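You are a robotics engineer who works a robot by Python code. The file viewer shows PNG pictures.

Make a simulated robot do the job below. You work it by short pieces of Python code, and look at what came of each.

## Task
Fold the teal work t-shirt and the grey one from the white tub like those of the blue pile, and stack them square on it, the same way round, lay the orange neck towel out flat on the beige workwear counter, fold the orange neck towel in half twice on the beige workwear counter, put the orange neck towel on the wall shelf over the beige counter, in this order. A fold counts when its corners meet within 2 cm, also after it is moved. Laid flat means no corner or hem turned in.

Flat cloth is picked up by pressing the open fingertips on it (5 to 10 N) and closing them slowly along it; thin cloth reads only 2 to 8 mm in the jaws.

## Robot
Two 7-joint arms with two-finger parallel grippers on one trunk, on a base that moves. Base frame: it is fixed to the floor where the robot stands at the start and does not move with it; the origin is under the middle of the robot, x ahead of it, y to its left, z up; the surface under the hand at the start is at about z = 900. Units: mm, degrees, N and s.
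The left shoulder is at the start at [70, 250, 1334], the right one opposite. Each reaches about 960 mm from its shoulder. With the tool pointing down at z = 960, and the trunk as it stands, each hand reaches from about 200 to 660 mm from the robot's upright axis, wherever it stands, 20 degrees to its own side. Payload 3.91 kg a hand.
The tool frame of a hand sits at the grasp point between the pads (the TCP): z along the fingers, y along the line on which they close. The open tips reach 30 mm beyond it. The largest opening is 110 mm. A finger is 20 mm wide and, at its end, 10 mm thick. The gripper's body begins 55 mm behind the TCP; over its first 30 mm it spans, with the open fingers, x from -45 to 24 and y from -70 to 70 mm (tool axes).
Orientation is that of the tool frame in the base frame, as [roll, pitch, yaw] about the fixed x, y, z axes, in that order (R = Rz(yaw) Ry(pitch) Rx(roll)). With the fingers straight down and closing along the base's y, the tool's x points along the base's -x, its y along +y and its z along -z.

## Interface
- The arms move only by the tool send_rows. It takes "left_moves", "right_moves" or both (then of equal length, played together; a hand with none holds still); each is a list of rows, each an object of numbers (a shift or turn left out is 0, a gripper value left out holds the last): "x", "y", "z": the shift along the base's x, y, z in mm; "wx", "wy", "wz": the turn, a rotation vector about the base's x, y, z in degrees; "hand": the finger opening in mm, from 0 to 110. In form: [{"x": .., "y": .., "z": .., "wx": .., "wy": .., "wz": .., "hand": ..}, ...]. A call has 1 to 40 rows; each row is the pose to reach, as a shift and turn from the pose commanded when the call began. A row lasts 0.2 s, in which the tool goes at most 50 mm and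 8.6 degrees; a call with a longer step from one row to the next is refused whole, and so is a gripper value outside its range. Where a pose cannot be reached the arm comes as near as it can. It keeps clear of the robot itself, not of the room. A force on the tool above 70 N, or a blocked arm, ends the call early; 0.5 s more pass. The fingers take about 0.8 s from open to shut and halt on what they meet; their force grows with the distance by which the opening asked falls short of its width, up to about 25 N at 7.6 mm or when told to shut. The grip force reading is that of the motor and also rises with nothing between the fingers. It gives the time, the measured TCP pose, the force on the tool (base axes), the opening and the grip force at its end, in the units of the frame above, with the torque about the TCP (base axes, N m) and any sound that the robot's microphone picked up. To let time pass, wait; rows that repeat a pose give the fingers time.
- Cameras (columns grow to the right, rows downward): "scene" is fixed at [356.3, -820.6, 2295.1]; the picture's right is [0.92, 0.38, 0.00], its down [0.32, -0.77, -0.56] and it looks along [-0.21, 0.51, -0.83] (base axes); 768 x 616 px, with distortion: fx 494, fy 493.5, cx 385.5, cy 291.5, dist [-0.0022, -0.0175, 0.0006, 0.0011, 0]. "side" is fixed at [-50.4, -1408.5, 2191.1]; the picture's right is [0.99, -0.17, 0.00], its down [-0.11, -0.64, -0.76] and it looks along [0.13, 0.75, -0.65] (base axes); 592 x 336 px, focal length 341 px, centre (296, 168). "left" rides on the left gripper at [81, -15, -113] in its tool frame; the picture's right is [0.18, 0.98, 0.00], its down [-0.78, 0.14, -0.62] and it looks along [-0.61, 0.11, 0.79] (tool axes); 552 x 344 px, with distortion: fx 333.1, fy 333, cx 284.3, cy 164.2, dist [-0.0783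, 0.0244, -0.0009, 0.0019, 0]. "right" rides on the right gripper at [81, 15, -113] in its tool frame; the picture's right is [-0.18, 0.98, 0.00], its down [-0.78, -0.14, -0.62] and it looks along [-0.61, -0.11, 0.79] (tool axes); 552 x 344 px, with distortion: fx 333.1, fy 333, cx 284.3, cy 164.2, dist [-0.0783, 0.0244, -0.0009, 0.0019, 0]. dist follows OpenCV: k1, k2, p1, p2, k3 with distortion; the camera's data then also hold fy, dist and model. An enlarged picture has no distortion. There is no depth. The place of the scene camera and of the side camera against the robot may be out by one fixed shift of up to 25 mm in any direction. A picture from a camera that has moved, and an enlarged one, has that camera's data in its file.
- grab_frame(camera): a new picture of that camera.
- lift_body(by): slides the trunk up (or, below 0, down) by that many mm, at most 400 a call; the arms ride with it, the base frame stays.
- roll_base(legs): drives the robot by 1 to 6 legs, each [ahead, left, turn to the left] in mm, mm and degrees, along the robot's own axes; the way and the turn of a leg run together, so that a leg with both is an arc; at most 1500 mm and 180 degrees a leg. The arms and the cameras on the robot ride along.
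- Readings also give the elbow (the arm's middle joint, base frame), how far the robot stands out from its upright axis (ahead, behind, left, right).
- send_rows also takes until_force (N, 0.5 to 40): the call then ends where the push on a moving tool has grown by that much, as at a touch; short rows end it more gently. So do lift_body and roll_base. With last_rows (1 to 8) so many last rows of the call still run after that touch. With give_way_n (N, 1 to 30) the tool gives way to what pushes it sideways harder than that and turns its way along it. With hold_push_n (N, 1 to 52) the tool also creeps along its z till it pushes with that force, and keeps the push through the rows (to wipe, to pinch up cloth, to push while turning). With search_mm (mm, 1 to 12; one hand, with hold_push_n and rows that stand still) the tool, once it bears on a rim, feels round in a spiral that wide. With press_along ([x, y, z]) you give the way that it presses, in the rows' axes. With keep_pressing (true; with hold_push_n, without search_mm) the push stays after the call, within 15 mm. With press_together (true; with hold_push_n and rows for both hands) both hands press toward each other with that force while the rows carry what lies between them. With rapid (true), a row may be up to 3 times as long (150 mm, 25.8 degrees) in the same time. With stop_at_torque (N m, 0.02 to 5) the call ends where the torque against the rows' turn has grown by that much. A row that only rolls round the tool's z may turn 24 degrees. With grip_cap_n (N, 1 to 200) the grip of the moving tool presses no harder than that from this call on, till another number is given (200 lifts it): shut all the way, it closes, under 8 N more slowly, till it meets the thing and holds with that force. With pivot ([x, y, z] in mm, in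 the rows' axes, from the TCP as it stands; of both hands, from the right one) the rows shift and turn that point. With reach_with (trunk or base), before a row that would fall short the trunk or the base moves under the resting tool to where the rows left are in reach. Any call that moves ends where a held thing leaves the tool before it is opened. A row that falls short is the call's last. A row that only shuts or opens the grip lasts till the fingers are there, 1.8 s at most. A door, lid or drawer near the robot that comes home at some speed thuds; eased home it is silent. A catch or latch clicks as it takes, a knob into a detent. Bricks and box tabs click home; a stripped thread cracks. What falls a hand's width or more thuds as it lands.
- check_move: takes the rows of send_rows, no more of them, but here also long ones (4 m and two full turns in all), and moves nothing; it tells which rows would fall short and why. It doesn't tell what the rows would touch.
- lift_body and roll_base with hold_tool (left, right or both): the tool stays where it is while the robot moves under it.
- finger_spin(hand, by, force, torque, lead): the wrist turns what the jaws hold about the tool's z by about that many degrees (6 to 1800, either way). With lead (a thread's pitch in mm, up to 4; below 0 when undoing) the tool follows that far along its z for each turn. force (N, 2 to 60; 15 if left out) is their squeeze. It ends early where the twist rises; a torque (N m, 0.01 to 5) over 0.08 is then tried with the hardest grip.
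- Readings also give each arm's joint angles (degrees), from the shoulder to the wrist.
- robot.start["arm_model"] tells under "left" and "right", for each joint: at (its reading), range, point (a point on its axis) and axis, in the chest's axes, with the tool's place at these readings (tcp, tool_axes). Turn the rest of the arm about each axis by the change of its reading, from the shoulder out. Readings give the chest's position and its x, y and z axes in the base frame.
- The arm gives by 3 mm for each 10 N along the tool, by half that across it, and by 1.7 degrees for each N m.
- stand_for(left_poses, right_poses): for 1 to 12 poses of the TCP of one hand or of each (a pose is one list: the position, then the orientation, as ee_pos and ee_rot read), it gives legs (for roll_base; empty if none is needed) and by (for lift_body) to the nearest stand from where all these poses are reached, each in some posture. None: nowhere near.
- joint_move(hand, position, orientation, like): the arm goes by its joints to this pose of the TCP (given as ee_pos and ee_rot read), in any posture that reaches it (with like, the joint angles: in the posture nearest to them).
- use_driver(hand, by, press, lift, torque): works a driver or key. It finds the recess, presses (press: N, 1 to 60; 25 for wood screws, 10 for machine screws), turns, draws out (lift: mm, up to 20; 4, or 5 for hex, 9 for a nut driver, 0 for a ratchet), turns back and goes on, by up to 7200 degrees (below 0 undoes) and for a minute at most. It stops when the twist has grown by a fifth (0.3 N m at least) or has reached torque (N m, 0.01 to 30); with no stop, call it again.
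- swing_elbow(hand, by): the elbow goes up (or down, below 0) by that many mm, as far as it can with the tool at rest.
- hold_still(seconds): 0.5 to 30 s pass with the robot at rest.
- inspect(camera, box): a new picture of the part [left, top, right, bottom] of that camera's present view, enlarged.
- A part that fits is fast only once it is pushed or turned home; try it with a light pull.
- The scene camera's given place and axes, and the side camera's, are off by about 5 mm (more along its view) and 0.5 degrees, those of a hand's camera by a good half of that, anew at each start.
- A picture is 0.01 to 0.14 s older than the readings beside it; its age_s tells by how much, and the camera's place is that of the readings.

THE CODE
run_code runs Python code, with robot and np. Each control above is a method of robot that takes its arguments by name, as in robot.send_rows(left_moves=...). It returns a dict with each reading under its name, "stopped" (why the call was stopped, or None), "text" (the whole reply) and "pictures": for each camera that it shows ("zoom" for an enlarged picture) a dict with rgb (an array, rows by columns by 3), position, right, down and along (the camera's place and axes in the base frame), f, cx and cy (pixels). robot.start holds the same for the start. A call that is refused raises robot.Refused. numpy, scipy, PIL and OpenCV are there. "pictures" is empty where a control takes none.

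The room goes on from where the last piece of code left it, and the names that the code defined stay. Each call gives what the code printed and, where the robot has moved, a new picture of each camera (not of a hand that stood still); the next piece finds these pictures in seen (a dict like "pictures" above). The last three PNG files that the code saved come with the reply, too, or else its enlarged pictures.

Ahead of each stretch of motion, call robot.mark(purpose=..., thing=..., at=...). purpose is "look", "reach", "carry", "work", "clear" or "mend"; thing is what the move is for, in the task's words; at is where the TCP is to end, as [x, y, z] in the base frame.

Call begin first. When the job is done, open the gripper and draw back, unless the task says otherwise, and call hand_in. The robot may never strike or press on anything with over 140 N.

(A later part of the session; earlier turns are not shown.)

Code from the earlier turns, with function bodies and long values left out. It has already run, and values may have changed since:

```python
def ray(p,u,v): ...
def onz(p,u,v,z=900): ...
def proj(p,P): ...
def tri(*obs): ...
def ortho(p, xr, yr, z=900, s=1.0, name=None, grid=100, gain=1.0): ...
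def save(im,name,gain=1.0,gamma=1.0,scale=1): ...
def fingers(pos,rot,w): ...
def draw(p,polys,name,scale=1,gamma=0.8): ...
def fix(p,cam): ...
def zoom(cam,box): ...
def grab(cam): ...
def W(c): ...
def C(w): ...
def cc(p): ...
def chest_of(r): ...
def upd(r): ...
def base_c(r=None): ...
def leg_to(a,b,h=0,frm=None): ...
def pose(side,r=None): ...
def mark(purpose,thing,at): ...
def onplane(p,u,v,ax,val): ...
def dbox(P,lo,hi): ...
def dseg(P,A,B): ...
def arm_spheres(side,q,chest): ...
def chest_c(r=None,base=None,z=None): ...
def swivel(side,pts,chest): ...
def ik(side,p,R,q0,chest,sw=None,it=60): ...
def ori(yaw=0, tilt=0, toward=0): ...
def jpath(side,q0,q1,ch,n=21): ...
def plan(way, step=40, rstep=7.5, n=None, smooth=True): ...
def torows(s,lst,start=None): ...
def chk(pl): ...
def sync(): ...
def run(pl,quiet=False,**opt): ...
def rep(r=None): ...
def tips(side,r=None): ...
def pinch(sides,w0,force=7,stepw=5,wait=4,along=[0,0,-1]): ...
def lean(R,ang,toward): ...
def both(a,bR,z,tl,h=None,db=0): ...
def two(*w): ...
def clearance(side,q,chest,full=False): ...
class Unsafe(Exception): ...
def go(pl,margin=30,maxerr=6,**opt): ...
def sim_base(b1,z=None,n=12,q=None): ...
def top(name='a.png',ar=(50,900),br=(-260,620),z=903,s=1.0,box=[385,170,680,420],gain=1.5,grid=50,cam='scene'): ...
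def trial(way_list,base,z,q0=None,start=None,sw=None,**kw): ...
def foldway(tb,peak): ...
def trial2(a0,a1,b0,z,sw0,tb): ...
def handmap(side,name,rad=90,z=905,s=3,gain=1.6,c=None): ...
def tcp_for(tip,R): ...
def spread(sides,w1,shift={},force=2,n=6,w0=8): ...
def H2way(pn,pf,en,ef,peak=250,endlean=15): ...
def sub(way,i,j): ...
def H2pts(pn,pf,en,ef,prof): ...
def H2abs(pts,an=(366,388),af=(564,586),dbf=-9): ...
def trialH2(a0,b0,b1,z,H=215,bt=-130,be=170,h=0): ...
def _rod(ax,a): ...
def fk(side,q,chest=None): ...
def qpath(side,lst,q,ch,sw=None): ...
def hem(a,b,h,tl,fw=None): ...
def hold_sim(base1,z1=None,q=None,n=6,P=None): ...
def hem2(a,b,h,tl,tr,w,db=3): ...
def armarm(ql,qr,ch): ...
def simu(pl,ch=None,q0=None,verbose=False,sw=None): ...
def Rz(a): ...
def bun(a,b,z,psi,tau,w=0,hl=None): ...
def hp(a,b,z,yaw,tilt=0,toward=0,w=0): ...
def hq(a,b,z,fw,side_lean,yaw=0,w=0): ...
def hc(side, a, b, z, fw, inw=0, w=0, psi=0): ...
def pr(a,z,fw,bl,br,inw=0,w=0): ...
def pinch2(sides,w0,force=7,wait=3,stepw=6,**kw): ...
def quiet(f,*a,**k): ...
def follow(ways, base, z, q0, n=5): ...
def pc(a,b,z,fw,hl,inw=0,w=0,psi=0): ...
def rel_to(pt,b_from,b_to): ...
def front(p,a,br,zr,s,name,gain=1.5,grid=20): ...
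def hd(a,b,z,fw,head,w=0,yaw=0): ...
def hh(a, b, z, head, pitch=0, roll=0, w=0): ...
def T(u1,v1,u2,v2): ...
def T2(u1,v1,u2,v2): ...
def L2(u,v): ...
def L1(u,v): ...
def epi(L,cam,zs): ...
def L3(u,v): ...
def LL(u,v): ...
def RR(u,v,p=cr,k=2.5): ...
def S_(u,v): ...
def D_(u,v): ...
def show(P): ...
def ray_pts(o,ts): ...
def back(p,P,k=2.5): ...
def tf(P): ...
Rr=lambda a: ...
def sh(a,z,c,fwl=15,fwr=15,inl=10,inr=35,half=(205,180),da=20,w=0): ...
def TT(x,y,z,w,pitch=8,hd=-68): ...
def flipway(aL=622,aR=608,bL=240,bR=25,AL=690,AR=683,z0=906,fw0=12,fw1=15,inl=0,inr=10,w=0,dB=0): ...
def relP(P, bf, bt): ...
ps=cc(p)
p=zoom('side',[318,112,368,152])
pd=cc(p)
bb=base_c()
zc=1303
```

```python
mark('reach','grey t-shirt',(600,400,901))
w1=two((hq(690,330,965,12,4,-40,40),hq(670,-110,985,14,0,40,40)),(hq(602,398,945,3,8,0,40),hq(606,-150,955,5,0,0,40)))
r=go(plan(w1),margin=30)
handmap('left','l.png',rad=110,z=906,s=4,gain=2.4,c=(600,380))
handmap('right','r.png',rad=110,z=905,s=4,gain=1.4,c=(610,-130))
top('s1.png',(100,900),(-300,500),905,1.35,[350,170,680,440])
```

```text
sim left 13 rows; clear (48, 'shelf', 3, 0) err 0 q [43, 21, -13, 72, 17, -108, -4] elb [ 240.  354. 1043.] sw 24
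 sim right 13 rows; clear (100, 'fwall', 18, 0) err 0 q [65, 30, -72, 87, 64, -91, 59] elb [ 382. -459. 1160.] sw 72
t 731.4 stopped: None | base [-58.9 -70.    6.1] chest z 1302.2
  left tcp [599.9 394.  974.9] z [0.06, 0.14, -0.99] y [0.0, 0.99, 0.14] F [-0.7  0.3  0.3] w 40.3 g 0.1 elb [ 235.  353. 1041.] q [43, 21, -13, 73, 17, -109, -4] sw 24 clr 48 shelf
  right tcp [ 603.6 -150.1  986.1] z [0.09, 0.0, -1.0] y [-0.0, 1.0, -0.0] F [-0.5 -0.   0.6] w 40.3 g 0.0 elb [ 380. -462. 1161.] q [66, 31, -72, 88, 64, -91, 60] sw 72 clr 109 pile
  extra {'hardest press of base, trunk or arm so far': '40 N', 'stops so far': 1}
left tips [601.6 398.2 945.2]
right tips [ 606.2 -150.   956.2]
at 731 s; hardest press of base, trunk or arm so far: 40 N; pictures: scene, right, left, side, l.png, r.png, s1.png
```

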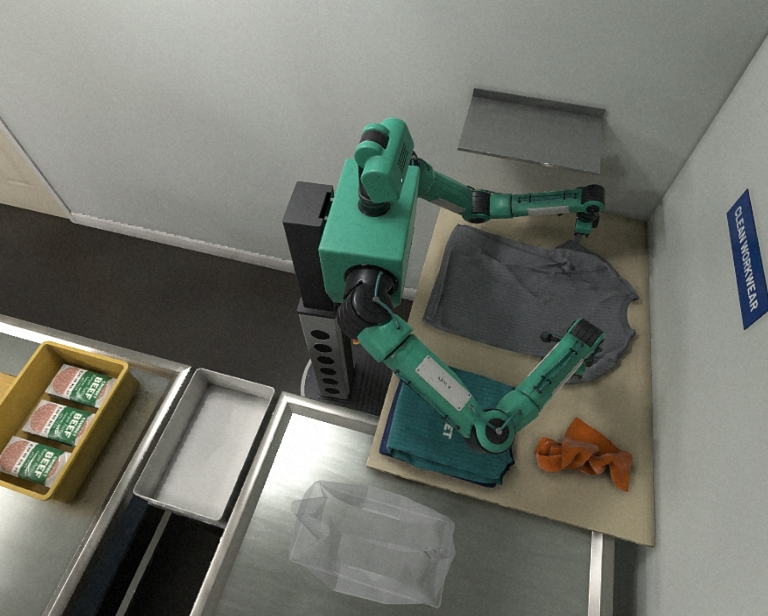

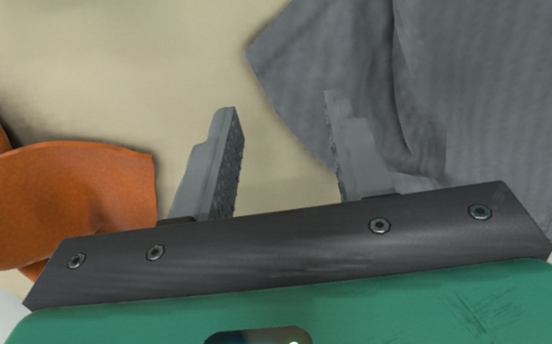

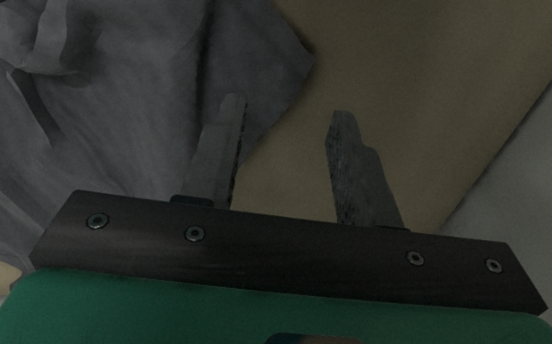

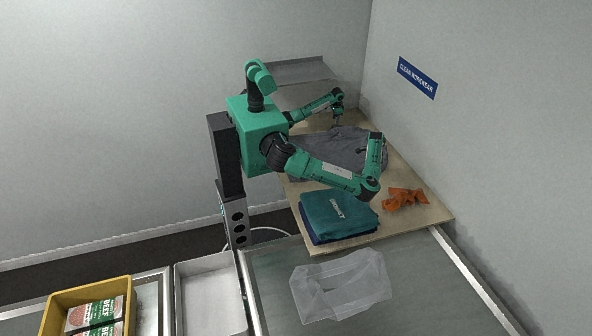

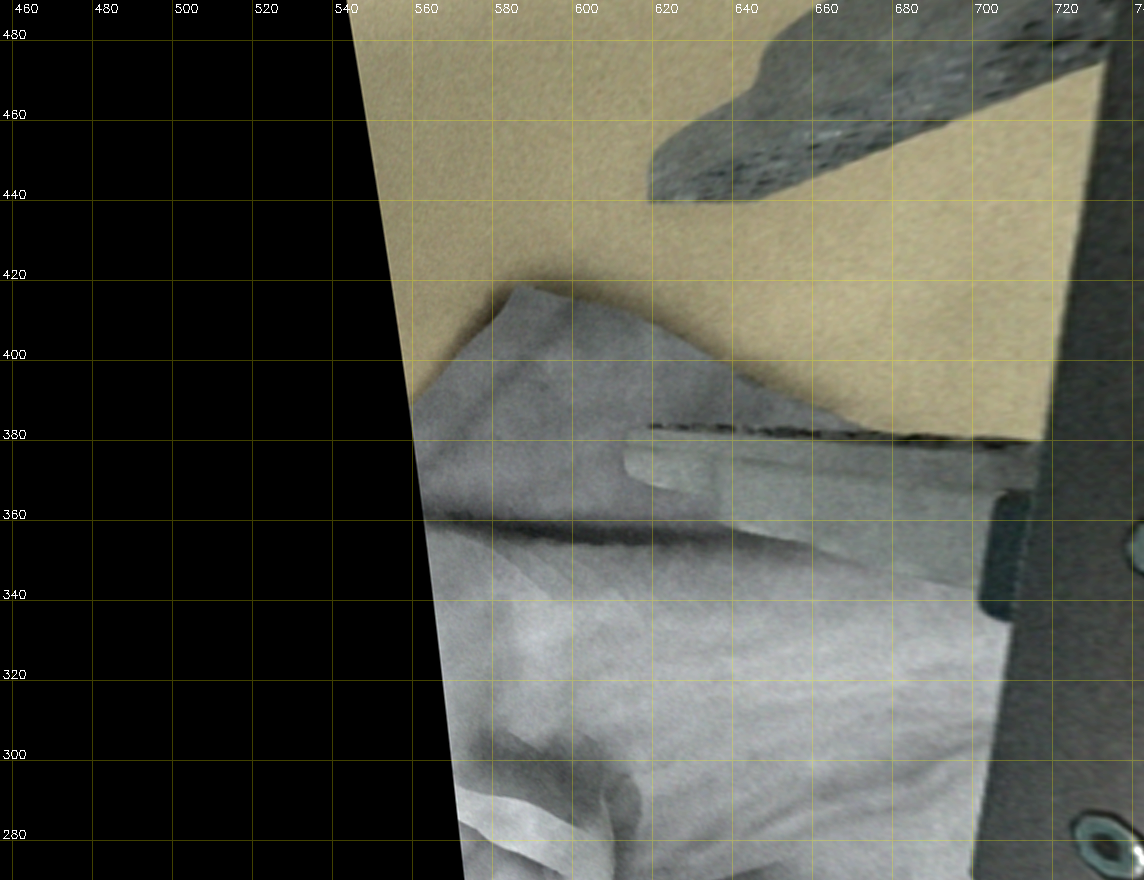

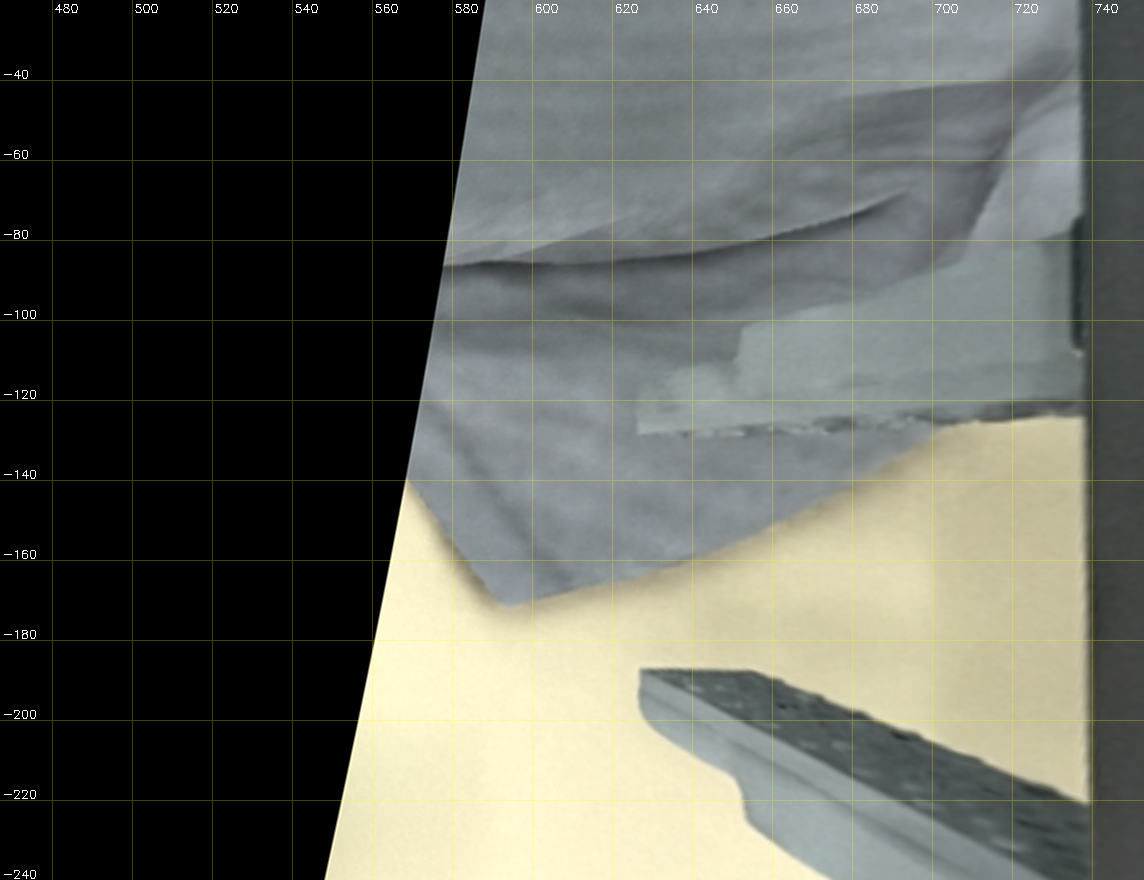

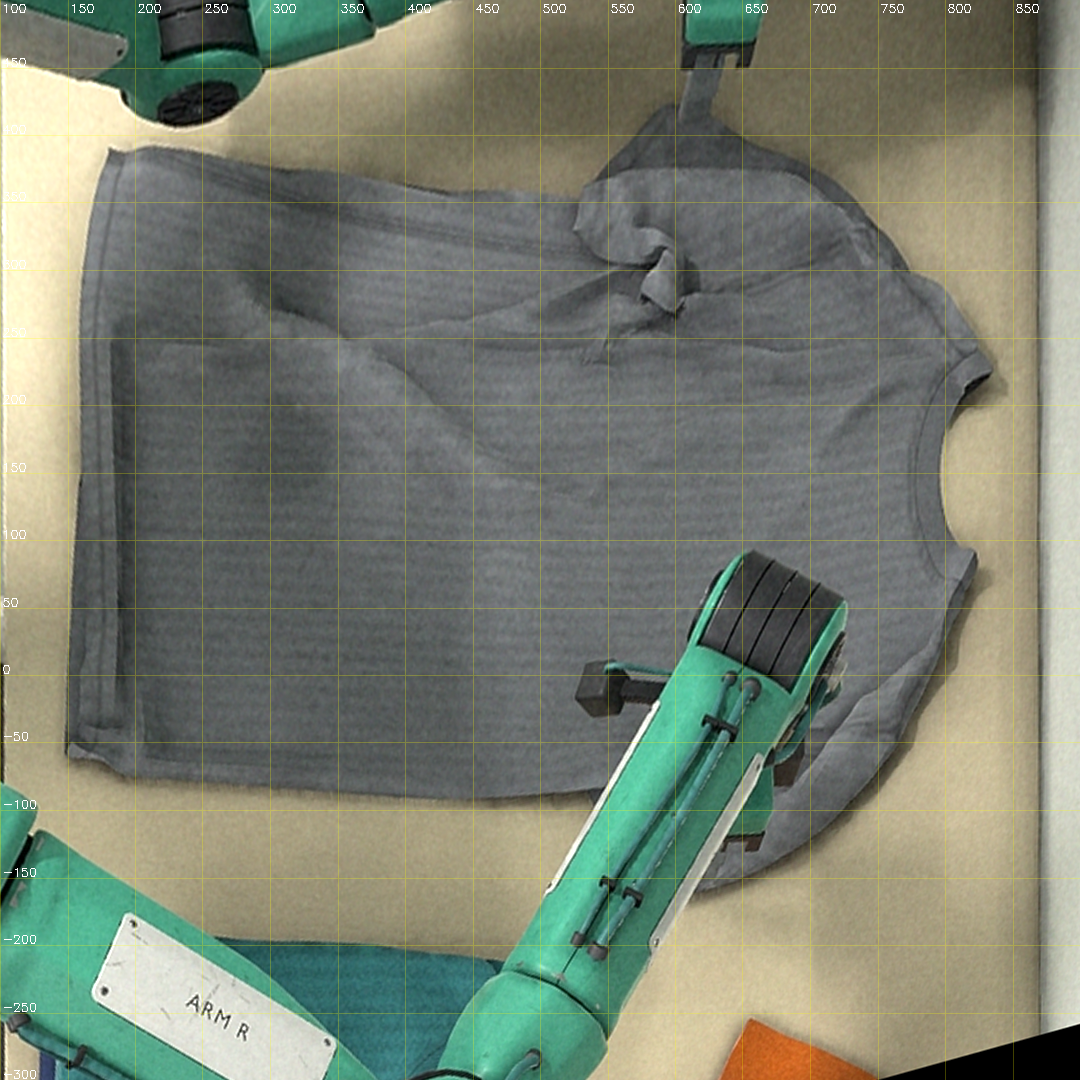

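```python
r=go(plan(two((hq(598,400,914,2,0,14,42),hq(604,-153,915,2,0,-16,42))),step=25),margin=25)
r=go(plan(two((hq(598,400,897,2,0,14,42),hq(604,-153,898,2,0,-16,42))),n=4),margin=25,until_force=3)
r=pinch2(['left','right'],42,force=6,wait=2)
save(grab('left')['rgb'],'l.png',scale=2,gain=2)
save(grab('right')['rgb'],'r.png',scale=2,gain=1.3)
```

```text
sim left 3 rows; clear (59, 'shelf', 14, 0) err 0 q [42, 18, -6, 67, 19, -107, 6] elb [ 239.  341. 1034.] sw 18
 sim right 3 rows; clear (79, 'counter', 18, 2) err 0 q [62, 29, -71, 83, 64, -90, 72] elb [ 376. -451. 1138.] sw 71
t 732.5 stopped: None | base [-58.9 -70.    6.1] chest z 1302.2
  left tcp [596.7 399.7 944.5] z [0.03, -0.0, -1.0] y [-0.24, 0.97, -0.01] F [-0.4  0.   0.3] w 43.3 g 0.1 elb [ 235.  341. 1033.] q [42, 19, -5, 68, 19, -107, 6] sw 18 clr 64 strut
  right tcp [ 602.4 -152.6  944.7] z [0.03, 0.0, -1.0] y [0.28, 0.96, 0.01] F [-0.9  0.2  0.3] w 40.3 g 0.1 elb [ 372. -452. 1136.] q [61, 29, -71, 84, 63, -90, 73] sw 70 clr 79 pile
  extra {'hardest press of base, trunk or arm so far': '40 N', 'stops so far': 1}
 sim left 4 rows; clear (61, 'counter', 17, 3) err 0 q [41, 18, -6, 66, 19, -105, 5] elb [ 235.  339. 1030.] sw 18
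 sim right 4 rows; clear (62, 'counter', 18, 3) err 0 q [60, 28, -71, 82, 62, -88, 72] elb [ 372. -448. 1129.] sw 71
t 733.8 stopped: stopped in row 4 (right hand): the force on the tool changed by as much as was asked; the commanded pose now lies on the row's line, as far along as the tool got | base [-58.9 -70.    6.1] chest z 1303.8
  left tcp [597.4 400.4 934.9] z [0.03, -0.0, -1.0] y [-0.24, 0.97, -0.01] F [-0.4  0.1  0.5] w 43.3 g 0.1 elb [ 233.  340. 1032.] q [41, 18, -6, 67, 19, -106, 6] sw 18 clr 68 counter
  right tcp [ 603.2 -152.6  936.1] z [0.03, 0.0, -1.0] y [0.28, 0.96, 0.01] F [ 0.1 -0.3  2. ] w 40.3 g 0.1 elb [ 372. -452. 1136.] q [61, 29, -72, 83, 63, -89, 72] sw 71 clr 72 counter
  extra {'hardest press of base, trunk or arm so far': '40 N', 'stops so far': 1, 'stopped in row 4 (right hand)': "the force on the tool changed by as much as was asked; the commanded pose now lies on the row's line, as far along as the tool got"}
t 745.7 stopped: None | base [-58.9 -70.    6.1] chest z 1303.7
  left tcp [597.2 399.7 930.9] z [0.04, 0.01, -1.0] y [-0.24, 0.97, -0.0] F [-0.8 -0.1  7.4] w 3.3 g 19.6 elb [ 232.  339. 1031.] q [41, 18, -6, 67, 18, -105, 6] sw 18 clr 67 counter
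  right tcp [ 602.8 -152.8  935.7] z [0.04, 0.0, -1.0] y [0.28, 0.96, 0.01] F [0.2 0.1 5.1] w 4.1 g 9.9 elb [ 371. -451. 1135.] q [61, 29, -71, 83, 63, -89, 72] sw 71 clr 71 counter
  extra {'left_mean force': [-0.44, 0.05, 5.73], 'right_mean force': [-0.24, -0.02, 5.94], 'hardest press of base, trunk or arm so far': '40 N', 'stops so far': 1}
at 746 s; hardest press of base, trunk or arm so far: 40 N; pictures: scene, right, left, side, l.png, r.png
```

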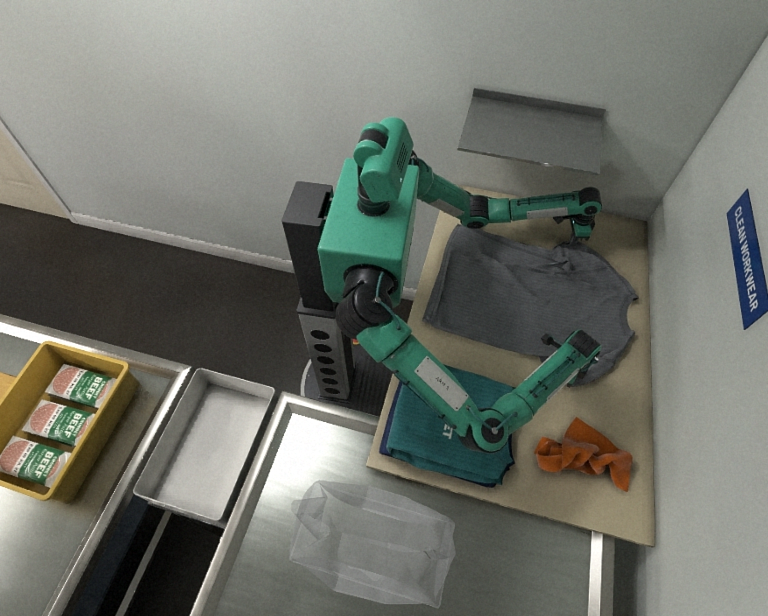

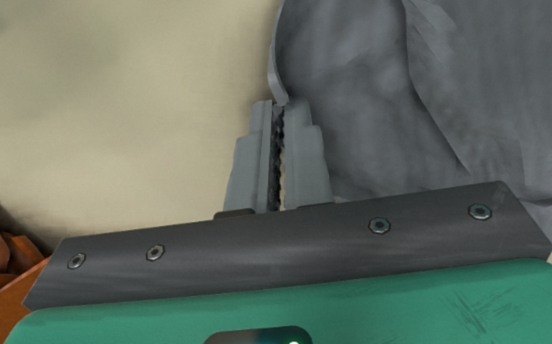

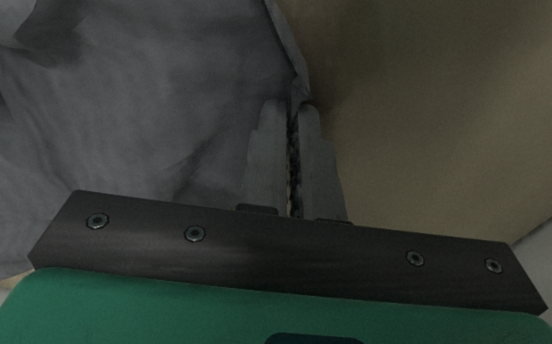

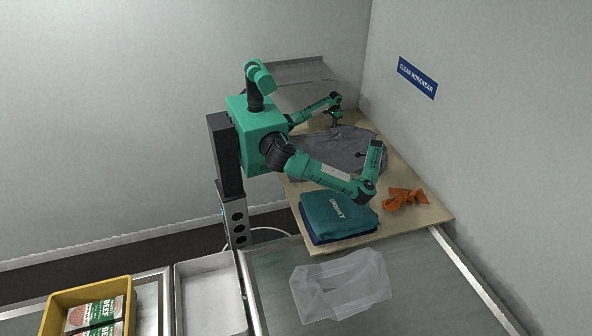

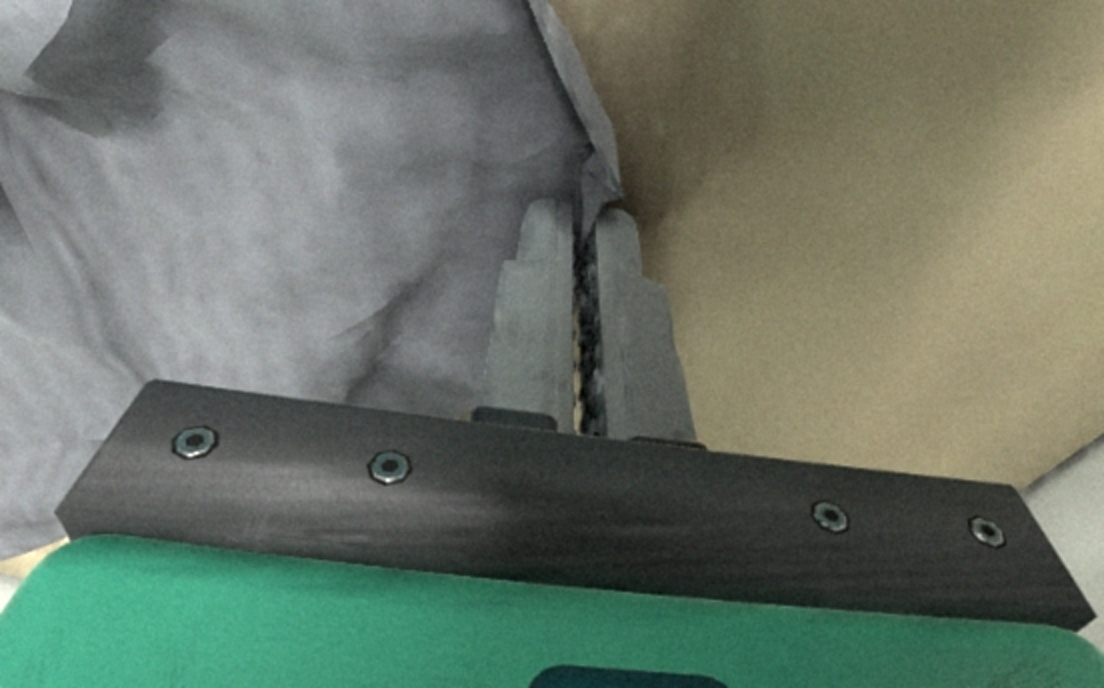

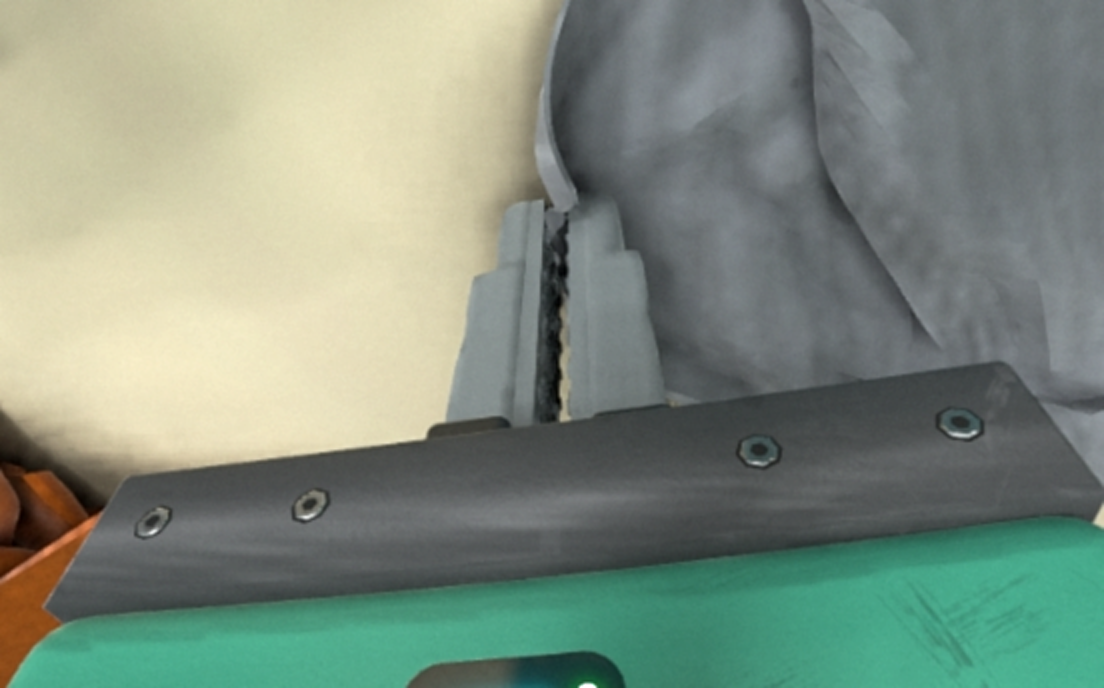

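```python
mark('work','grey t-shirt',(662,488,928))
r=upd(robot.send_rows(left_moves=[{'z':6,'hand':0}]*2,right_moves=[{'z':6,'hand':0}]*2,grip_cap_n=20)); sync(); rep()
w3=two((hq(618,430,932,4,8,8,0),hq(620,-166,935,4,0,-8,0)),(hq(660,487,930,10,20,0,0),hq(660,-187,935,5,-4,0,0)))
r=go(plan(w3,step=15),margin=25)
top('s1.png',(100,900),(-270,590),905,1.25,[350,170,680,440])
save(grab('left')['rgb'],'l.png',scale=2,gain=2)
p=zoom('side',[305,100,390,190]); save(p['rgb'],'s.png',gain=1.6,scale=2)
```

```text
t 747.3 stopped: None | base [-58.9 -70.    6.1] chest z 1303.6
  left tcp [597.1 399.9 934.3] z [0.04, 0.01, -1.0] y [-0.24, 0.97, -0.0] F [-0.5  0.5  0.7] w 3.3 g 19.5 elb [ 233.  340. 1031.] q [41, 18, -6, 67, 18, -106, 6] sw 18 clr 66 counter
  right tcp [ 602.8 -152.7  938.8] z [0.04, 0.0, -1.0] y [0.28, 0.96, 0.01] F [-0.4  0.1  0.7] w 3.3 g 24.9 elb [ 372. -452. 1136.] q [61, 29, -71, 84, 63, -89, 73] sw 71 clr 75 counter
  extra {'hardest press of base, trunk or arm so far': '40 N', 'stops so far': 1}
 sim left 8 rows; clear (47, 'shelf', 3, 7) err 0 q [49, 23, -18, 56, 10, -89, -9] elb [ 259.  369. 1075.] sw 29
 sim right 8 rows; clear (84, 'counter', 18, 0) err 0 q [67, 28, -74, 75, 63, -89, 50] elb [ 390. -444. 1167.] sw 74
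t 749.4 stopped: None | base [-58.9 -70.    6.1] chest z 1303.9
  left tcp [654.8 477.5 957.8] z [0.17, 0.33, -0.93] y [-0.0, 0.94, 0.34] F [-0.7  0.5  0.6] w 3.3 g 19.0 elb [ 255.  369. 1074.] q [49, 23, -17, 58, 10, -90, -9] sw 29 clr 47 shelf
  right tcp [ 658.1 -184.5  965.3] z [0.09, -0.08, -0.99] y [-0.0, 1.0, -0.08] F [-0.7  0.3  0.3] w 3.3 g 25.1 elb [ 388. -446. 1166.] q [67, 28, -73, 76, 62, -90, 50] sw 74 clr 99 counter
  extra {'hardest press of base, trunk or arm so far': '40 N', 'stops so far': 1}
at 750 s; hardest press of base, trunk or arm so far: 40 N; pictures: scene, right, left, side, s1.png, l.png, s.png
```

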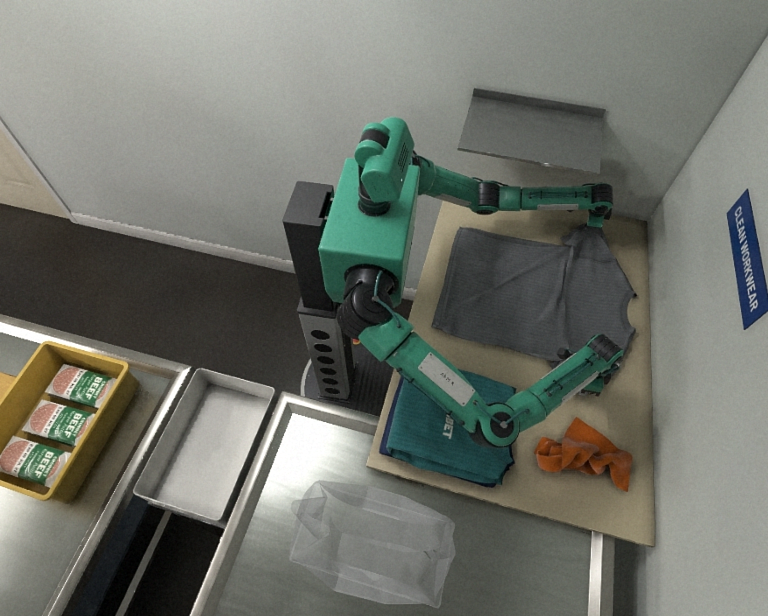

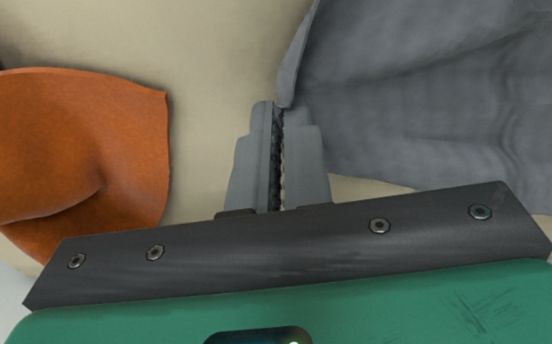

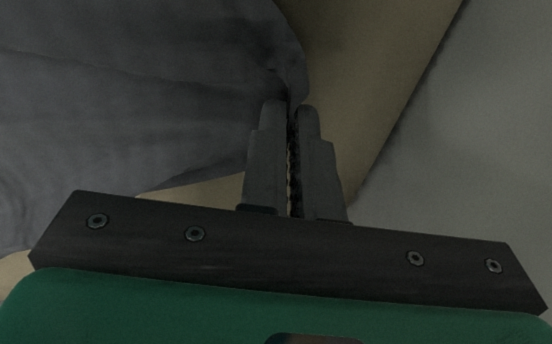

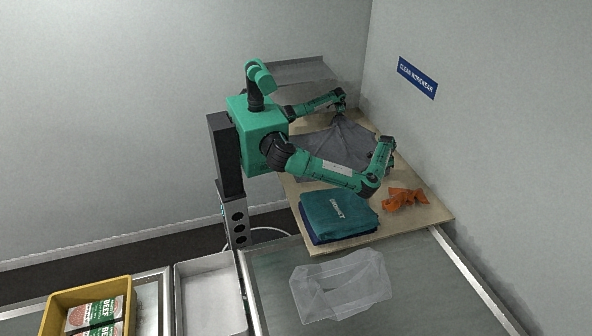

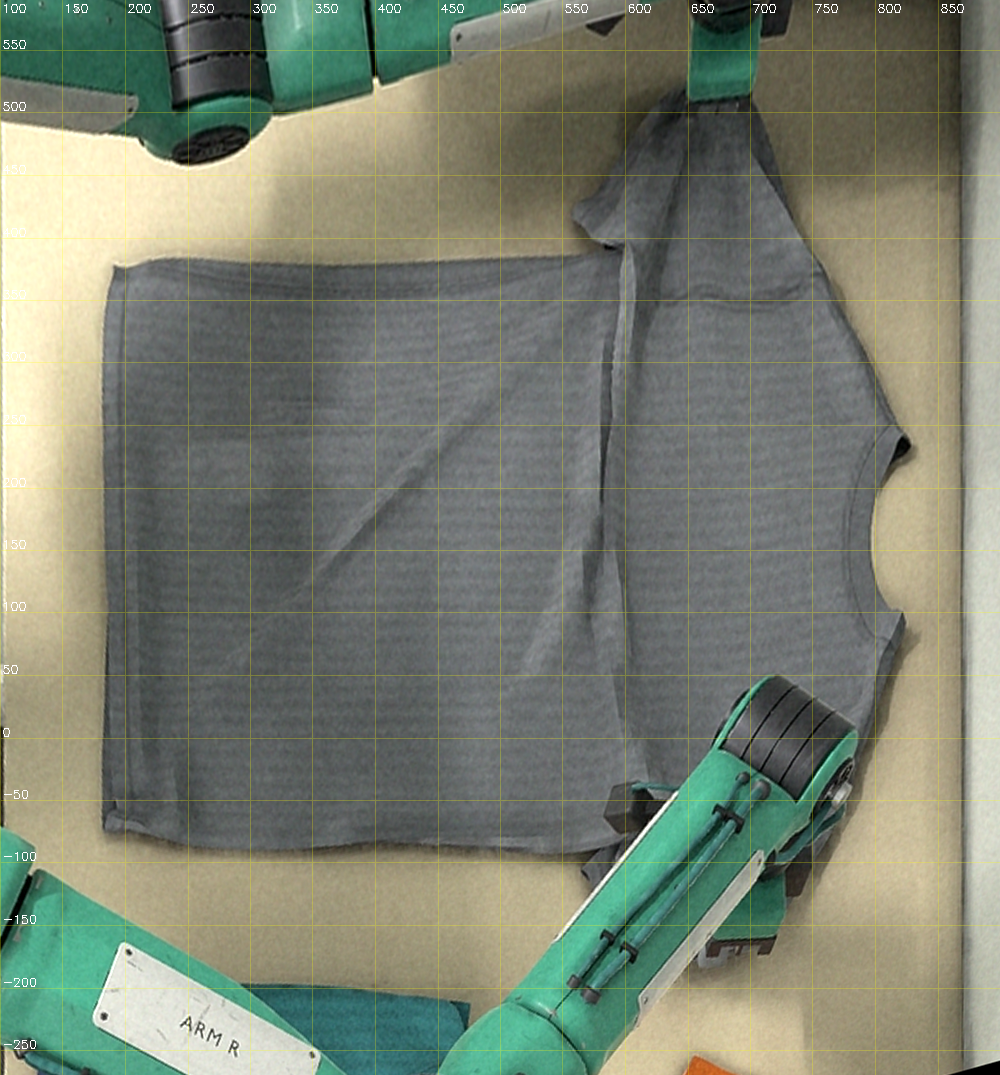

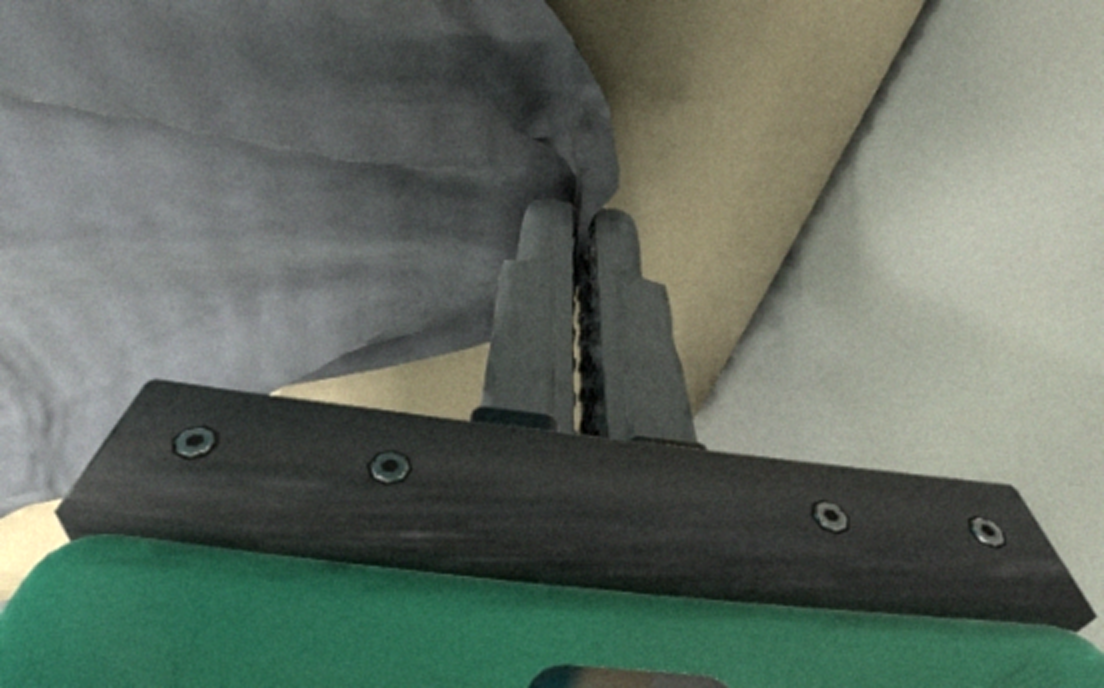

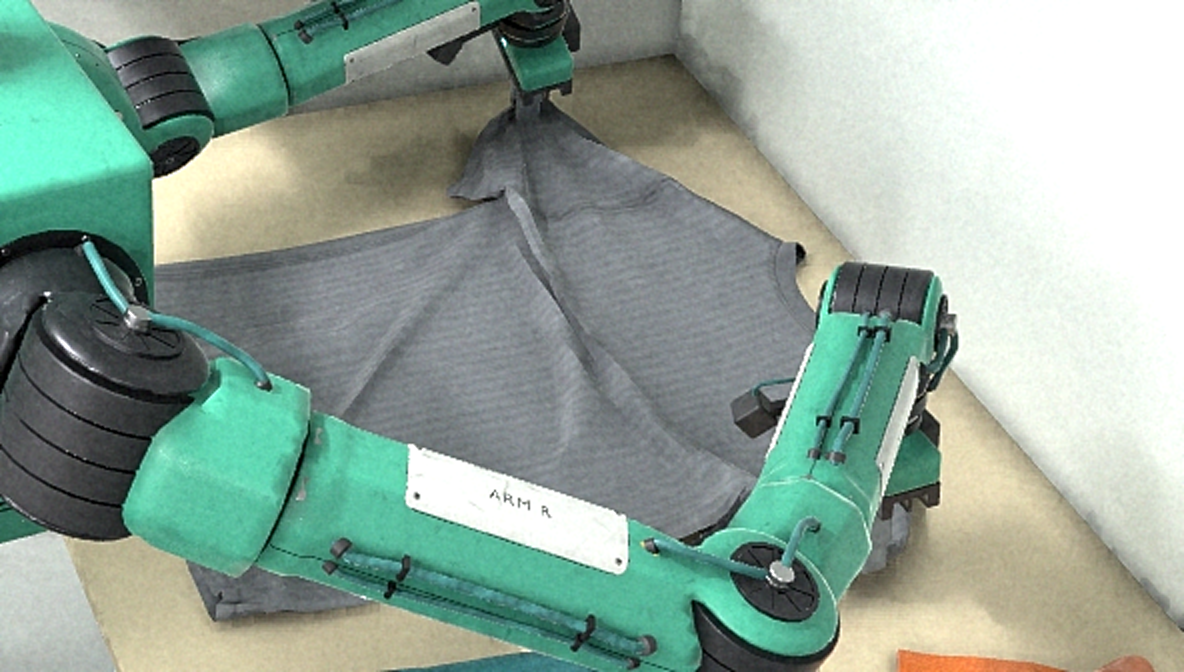

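```python
wl=two((hq(658,435,972,10,22,0,0),hq(658,-178,962,5,-4,0,0)),(hq(657,345,1015,12,20,0,0),hq(657,-160,990,6,0,0,0)),(hq(656,250,1020,12,12,0,0),hq(656,-140,1012,8,4,0,0)),(hq(655,170,982,10,6,0,0),hq(655,-128,1022,8,8,0,0)),(hq(655,125,940,8,5,0,0),hq(655,-125,1025,8,10,0,0)),(hq(655,113,918,6,5,0,0),hq(655,-125,1025,8,10,0,0)))
wl2=[{'left':hq(655,105,960,6,3,0,30)},{'left':hq(680,330,1000,12,10,0,30),'right':hq(655,-60,1050,10,12,0,0)}]
for fwr,slr in ((15,15),(20,25)):
    wr=[{'right':hq(655,20,1055,10,12,0,0),'left':hq(690,420,990,12,15,0,30)},{'right':hq(655,120,1030,fwr,slr*0.9,0,0),'left':hq(690,450,990,12,15,0,30)},{'right':hq(655,195,970,fwr,slr,0,0),'left':hq(690,450,990,12,15,0,30)},{'right':hq(655,227,922,fwr,slr,0,0),'left':hq(690,450,990,12,15,0,30)}]
    try:
        q=trial([wl,two((hq(655,105,960,6,3,0,30),hq(655,-125,1025,8,10,0,0)),(hq(680,330,1000,12,10,0,30),hq(655,-60,1050,10,12,0,0))),{'left':[w['left'] for w in wr],'right':[w['right'] for w in wr]}],base_c(),1303)
    except Exception as e: print('err',e); raise
```

```text
sim left 11 rows; clear (26, 'shelf', 14, 2) err 0 q [46, -3, -22, 63, 7, -103, 14] elb [ 286.  187. 1042.] sw 14
 sim right 11 rows; clear (115, 'counter', 17, 0) err 0 q [69, 28, -65, 81, 68, -88, 54] elb [ 392. -445. 1179.] sw 67
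 sim left 11 rows; clear (37, 'shelf', 14, 10) err 0 q [52, 13, -16, 66, 12, -103, -1] elb [ 290.  306. 1076.] sw 21
 sim right 11 rows; clear (149, 'pile', 7, 0) err 0 q [71, 22, -66, 80, 67, -87, 59] elb [ 408. -402. 1187.] sw 66
 sim left 9 rows; clear (39, 'shelf', 14, 0) err 0 q [55, 20, -16, 55, 12, -94, -10] elb [ 288.  352. 1104.] sw 24
 sim right 9 rows; clear (71, 'counter', 18, 8) err 10 q [70, -22, -73, 24, 57, -62, 55] elb [ 360. -108. 1183.] sw 62
 sim left 11 rows; clear (26, 'shelf', 14, 2) err 0 q [46, -3, -22, 63, 7, -103, 14] elb [ 286.  187. 1042.] sw 14
 sim right 11 rows; clear (115, 'counter', 17, 0) err 0 q [69, 28, -65, 81, 68, -88, 54] elb [ 392. -445. 1179.] sw 67
 sim left 11 rows; clear (37, 'shelf', 14, 10) err 0 q [52, 13, -16, 66, 12, -103, -1] elb [ 290.  306. 1076.] sw 21
 sim right 11 rows; clear (149, 'pile', 7, 0) err 0 q [71, 22, -66, 80, 67, -87, 59] elb [ 408. -402. 1187.] sw 66
 sim left 9 rows; clear (39, 'shelf', 14, 0) err 0 q [55, 20, -16, 55, 12, -94, -10] elb [ 288.  352. 1104.] sw 24
 sim right 9 rows; clear (58, 'counter', 18, 8) err 0 q [64, -13, -72, 43, 50, -55, 65] elb [ 373. -166. 1142.] sw 59
at 750 s; hardest press of base, trunk or arm so far: 40 N; pictures: none, as the robot has not moved
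```

```python
mark('work','grey t-shirt',(655,113,918))
wl=two((hq(658,438,966,6,22,0,0),hq(658,-178,962,5,-4,0,0)),(hq(657,345,1008,5,20,0,0),hq(657,-165,985,6,0,0,0)),(hq(656,250,1020,8,12,0,0),hq(656,-150,1003,8,4,0,0)),(hq(655,175,985,8,6,0,0),hq(655,-140,1012,8,8,0,0)),(hq(655,135,948,8,5,0,0),hq(655,-138,1014,8,10,0,0)))
r=go(plan(wl,step=24),margin=30)
top('s1.png',(100,900),(-270,590),905,1.25,[350,170,680,440])
save(grab('left')['rgb'],'l.png',scale=2,gain=2)
p=zoom('side',[305,100,390,190]); save(p['rgb'],'s.png',gain=1.6,scale=2)
```

```text
sim left 17 rows; clear (43, 'shelf', 14, 5) err 0 q [46, -2, -21, 69, 8, -106, 13] elb [ 286.  203. 1041.] sw 14
 sim right 17 rows; clear (108, 'counter', 17, 0) err 0 q [67, 30, -65, 83, 68, -87, 54] elb [ 388. -457. 1175.] sw 68
t 754.4 stopped: None | base [-58.9 -70.    6.1] chest z 1303.6
  left tcp [650.8 132.  977. ] z [0.14, 0.09, -0.99] y [-0.0, 1.0, 0.09] F [-0.7  0.5  0.2] w 3.3 g 19.8 elb [ 282.  201. 1039.] q [46, -2, -20, 70, 7, -106, 12] sw 14 clr 74 counter
  right tcp [ 650.6 -143.5 1042.3] z [0.13, 0.18, -0.98] y [0.0, 0.98, 0.18] F [-0.6  0.3  0.3] w 3.3 g 24.8 elb [ 386. -459. 1176.] q [68, 30, -66, 83, 69, -87, 54] sw 68 clr 146 pile
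  extra {'hardest press of base, trunk or arm so far': '40 N', 'stops so far': 1}
at 755 s; hardest press of base, trunk or arm so far: 40 N; pictures: scene, right, left, side, s1.png, l.png, s.png
```

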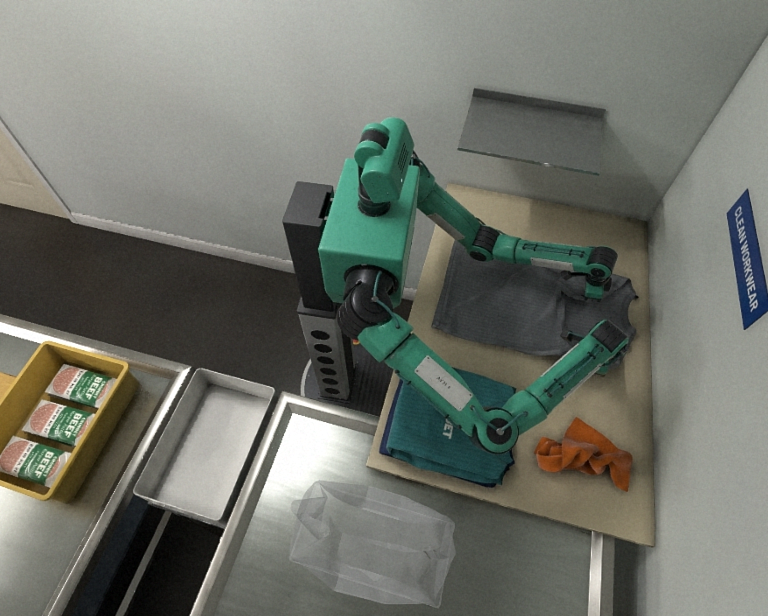

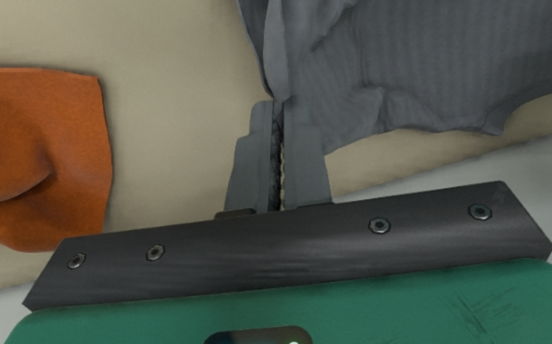

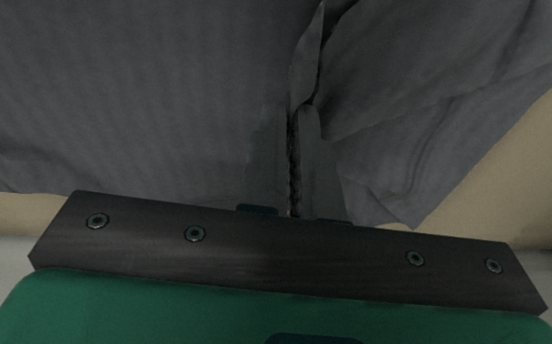

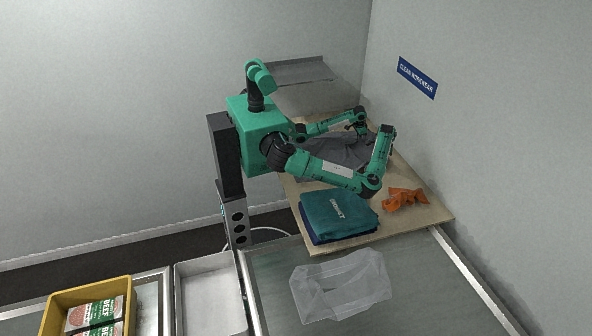

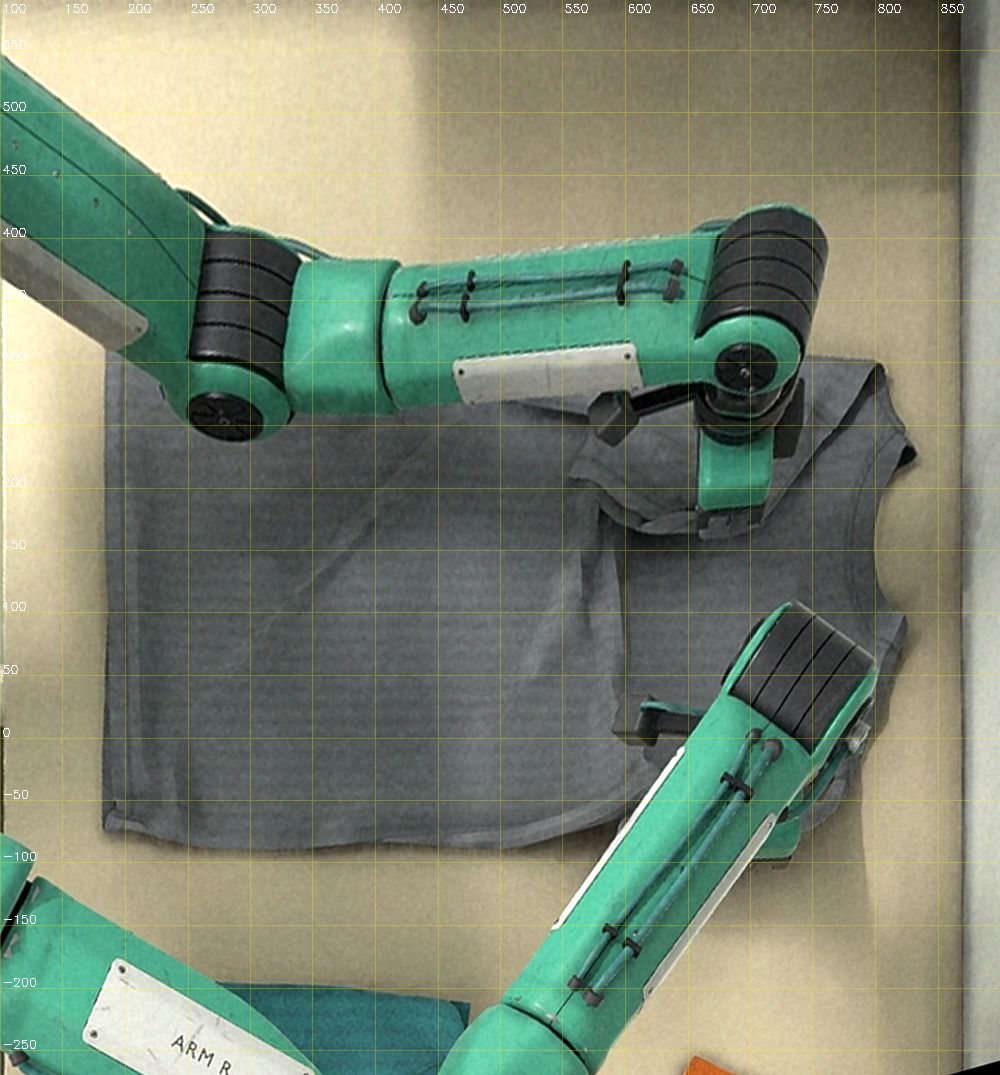

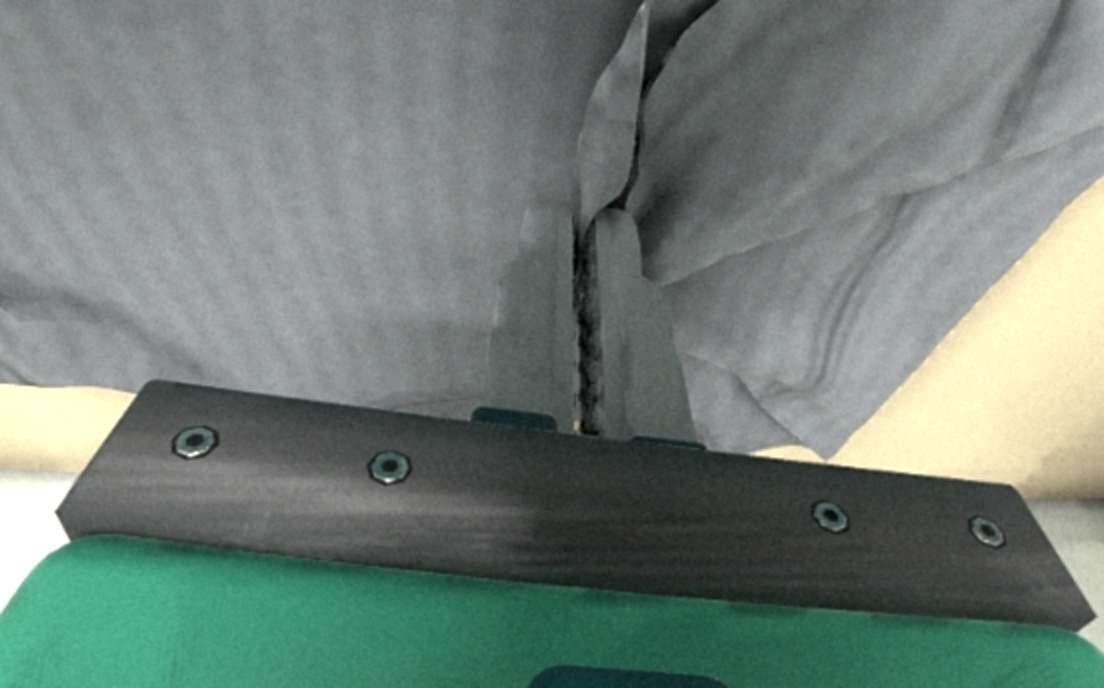

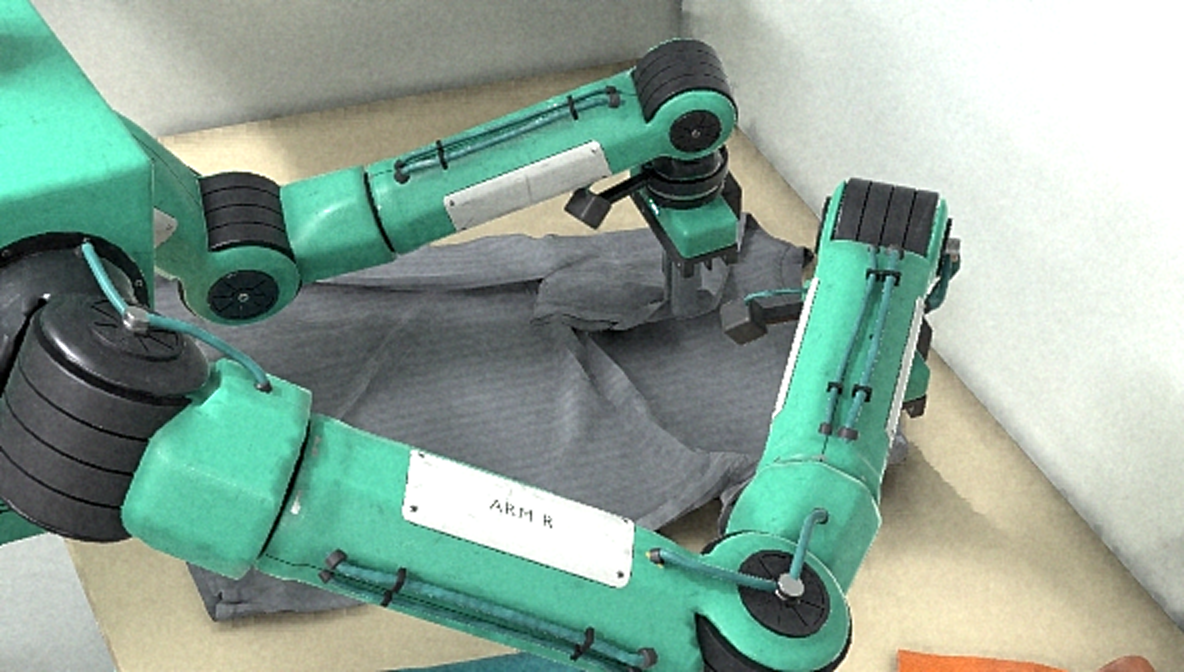

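```python
handmap('left','l.png',rad=150,z=910,s=3,gain=2.4,c=(740,220))
top('s2.png',(300,880),(100,450),910,1.7,[295,105,385,165],gain=1.7,grid=50,cam='side')
```

```text
left tips [655.  134.7 947.4]
at 755 s; hardest press of base, trunk or arm so far: 40 N; pictures: l.png, s2.png
```

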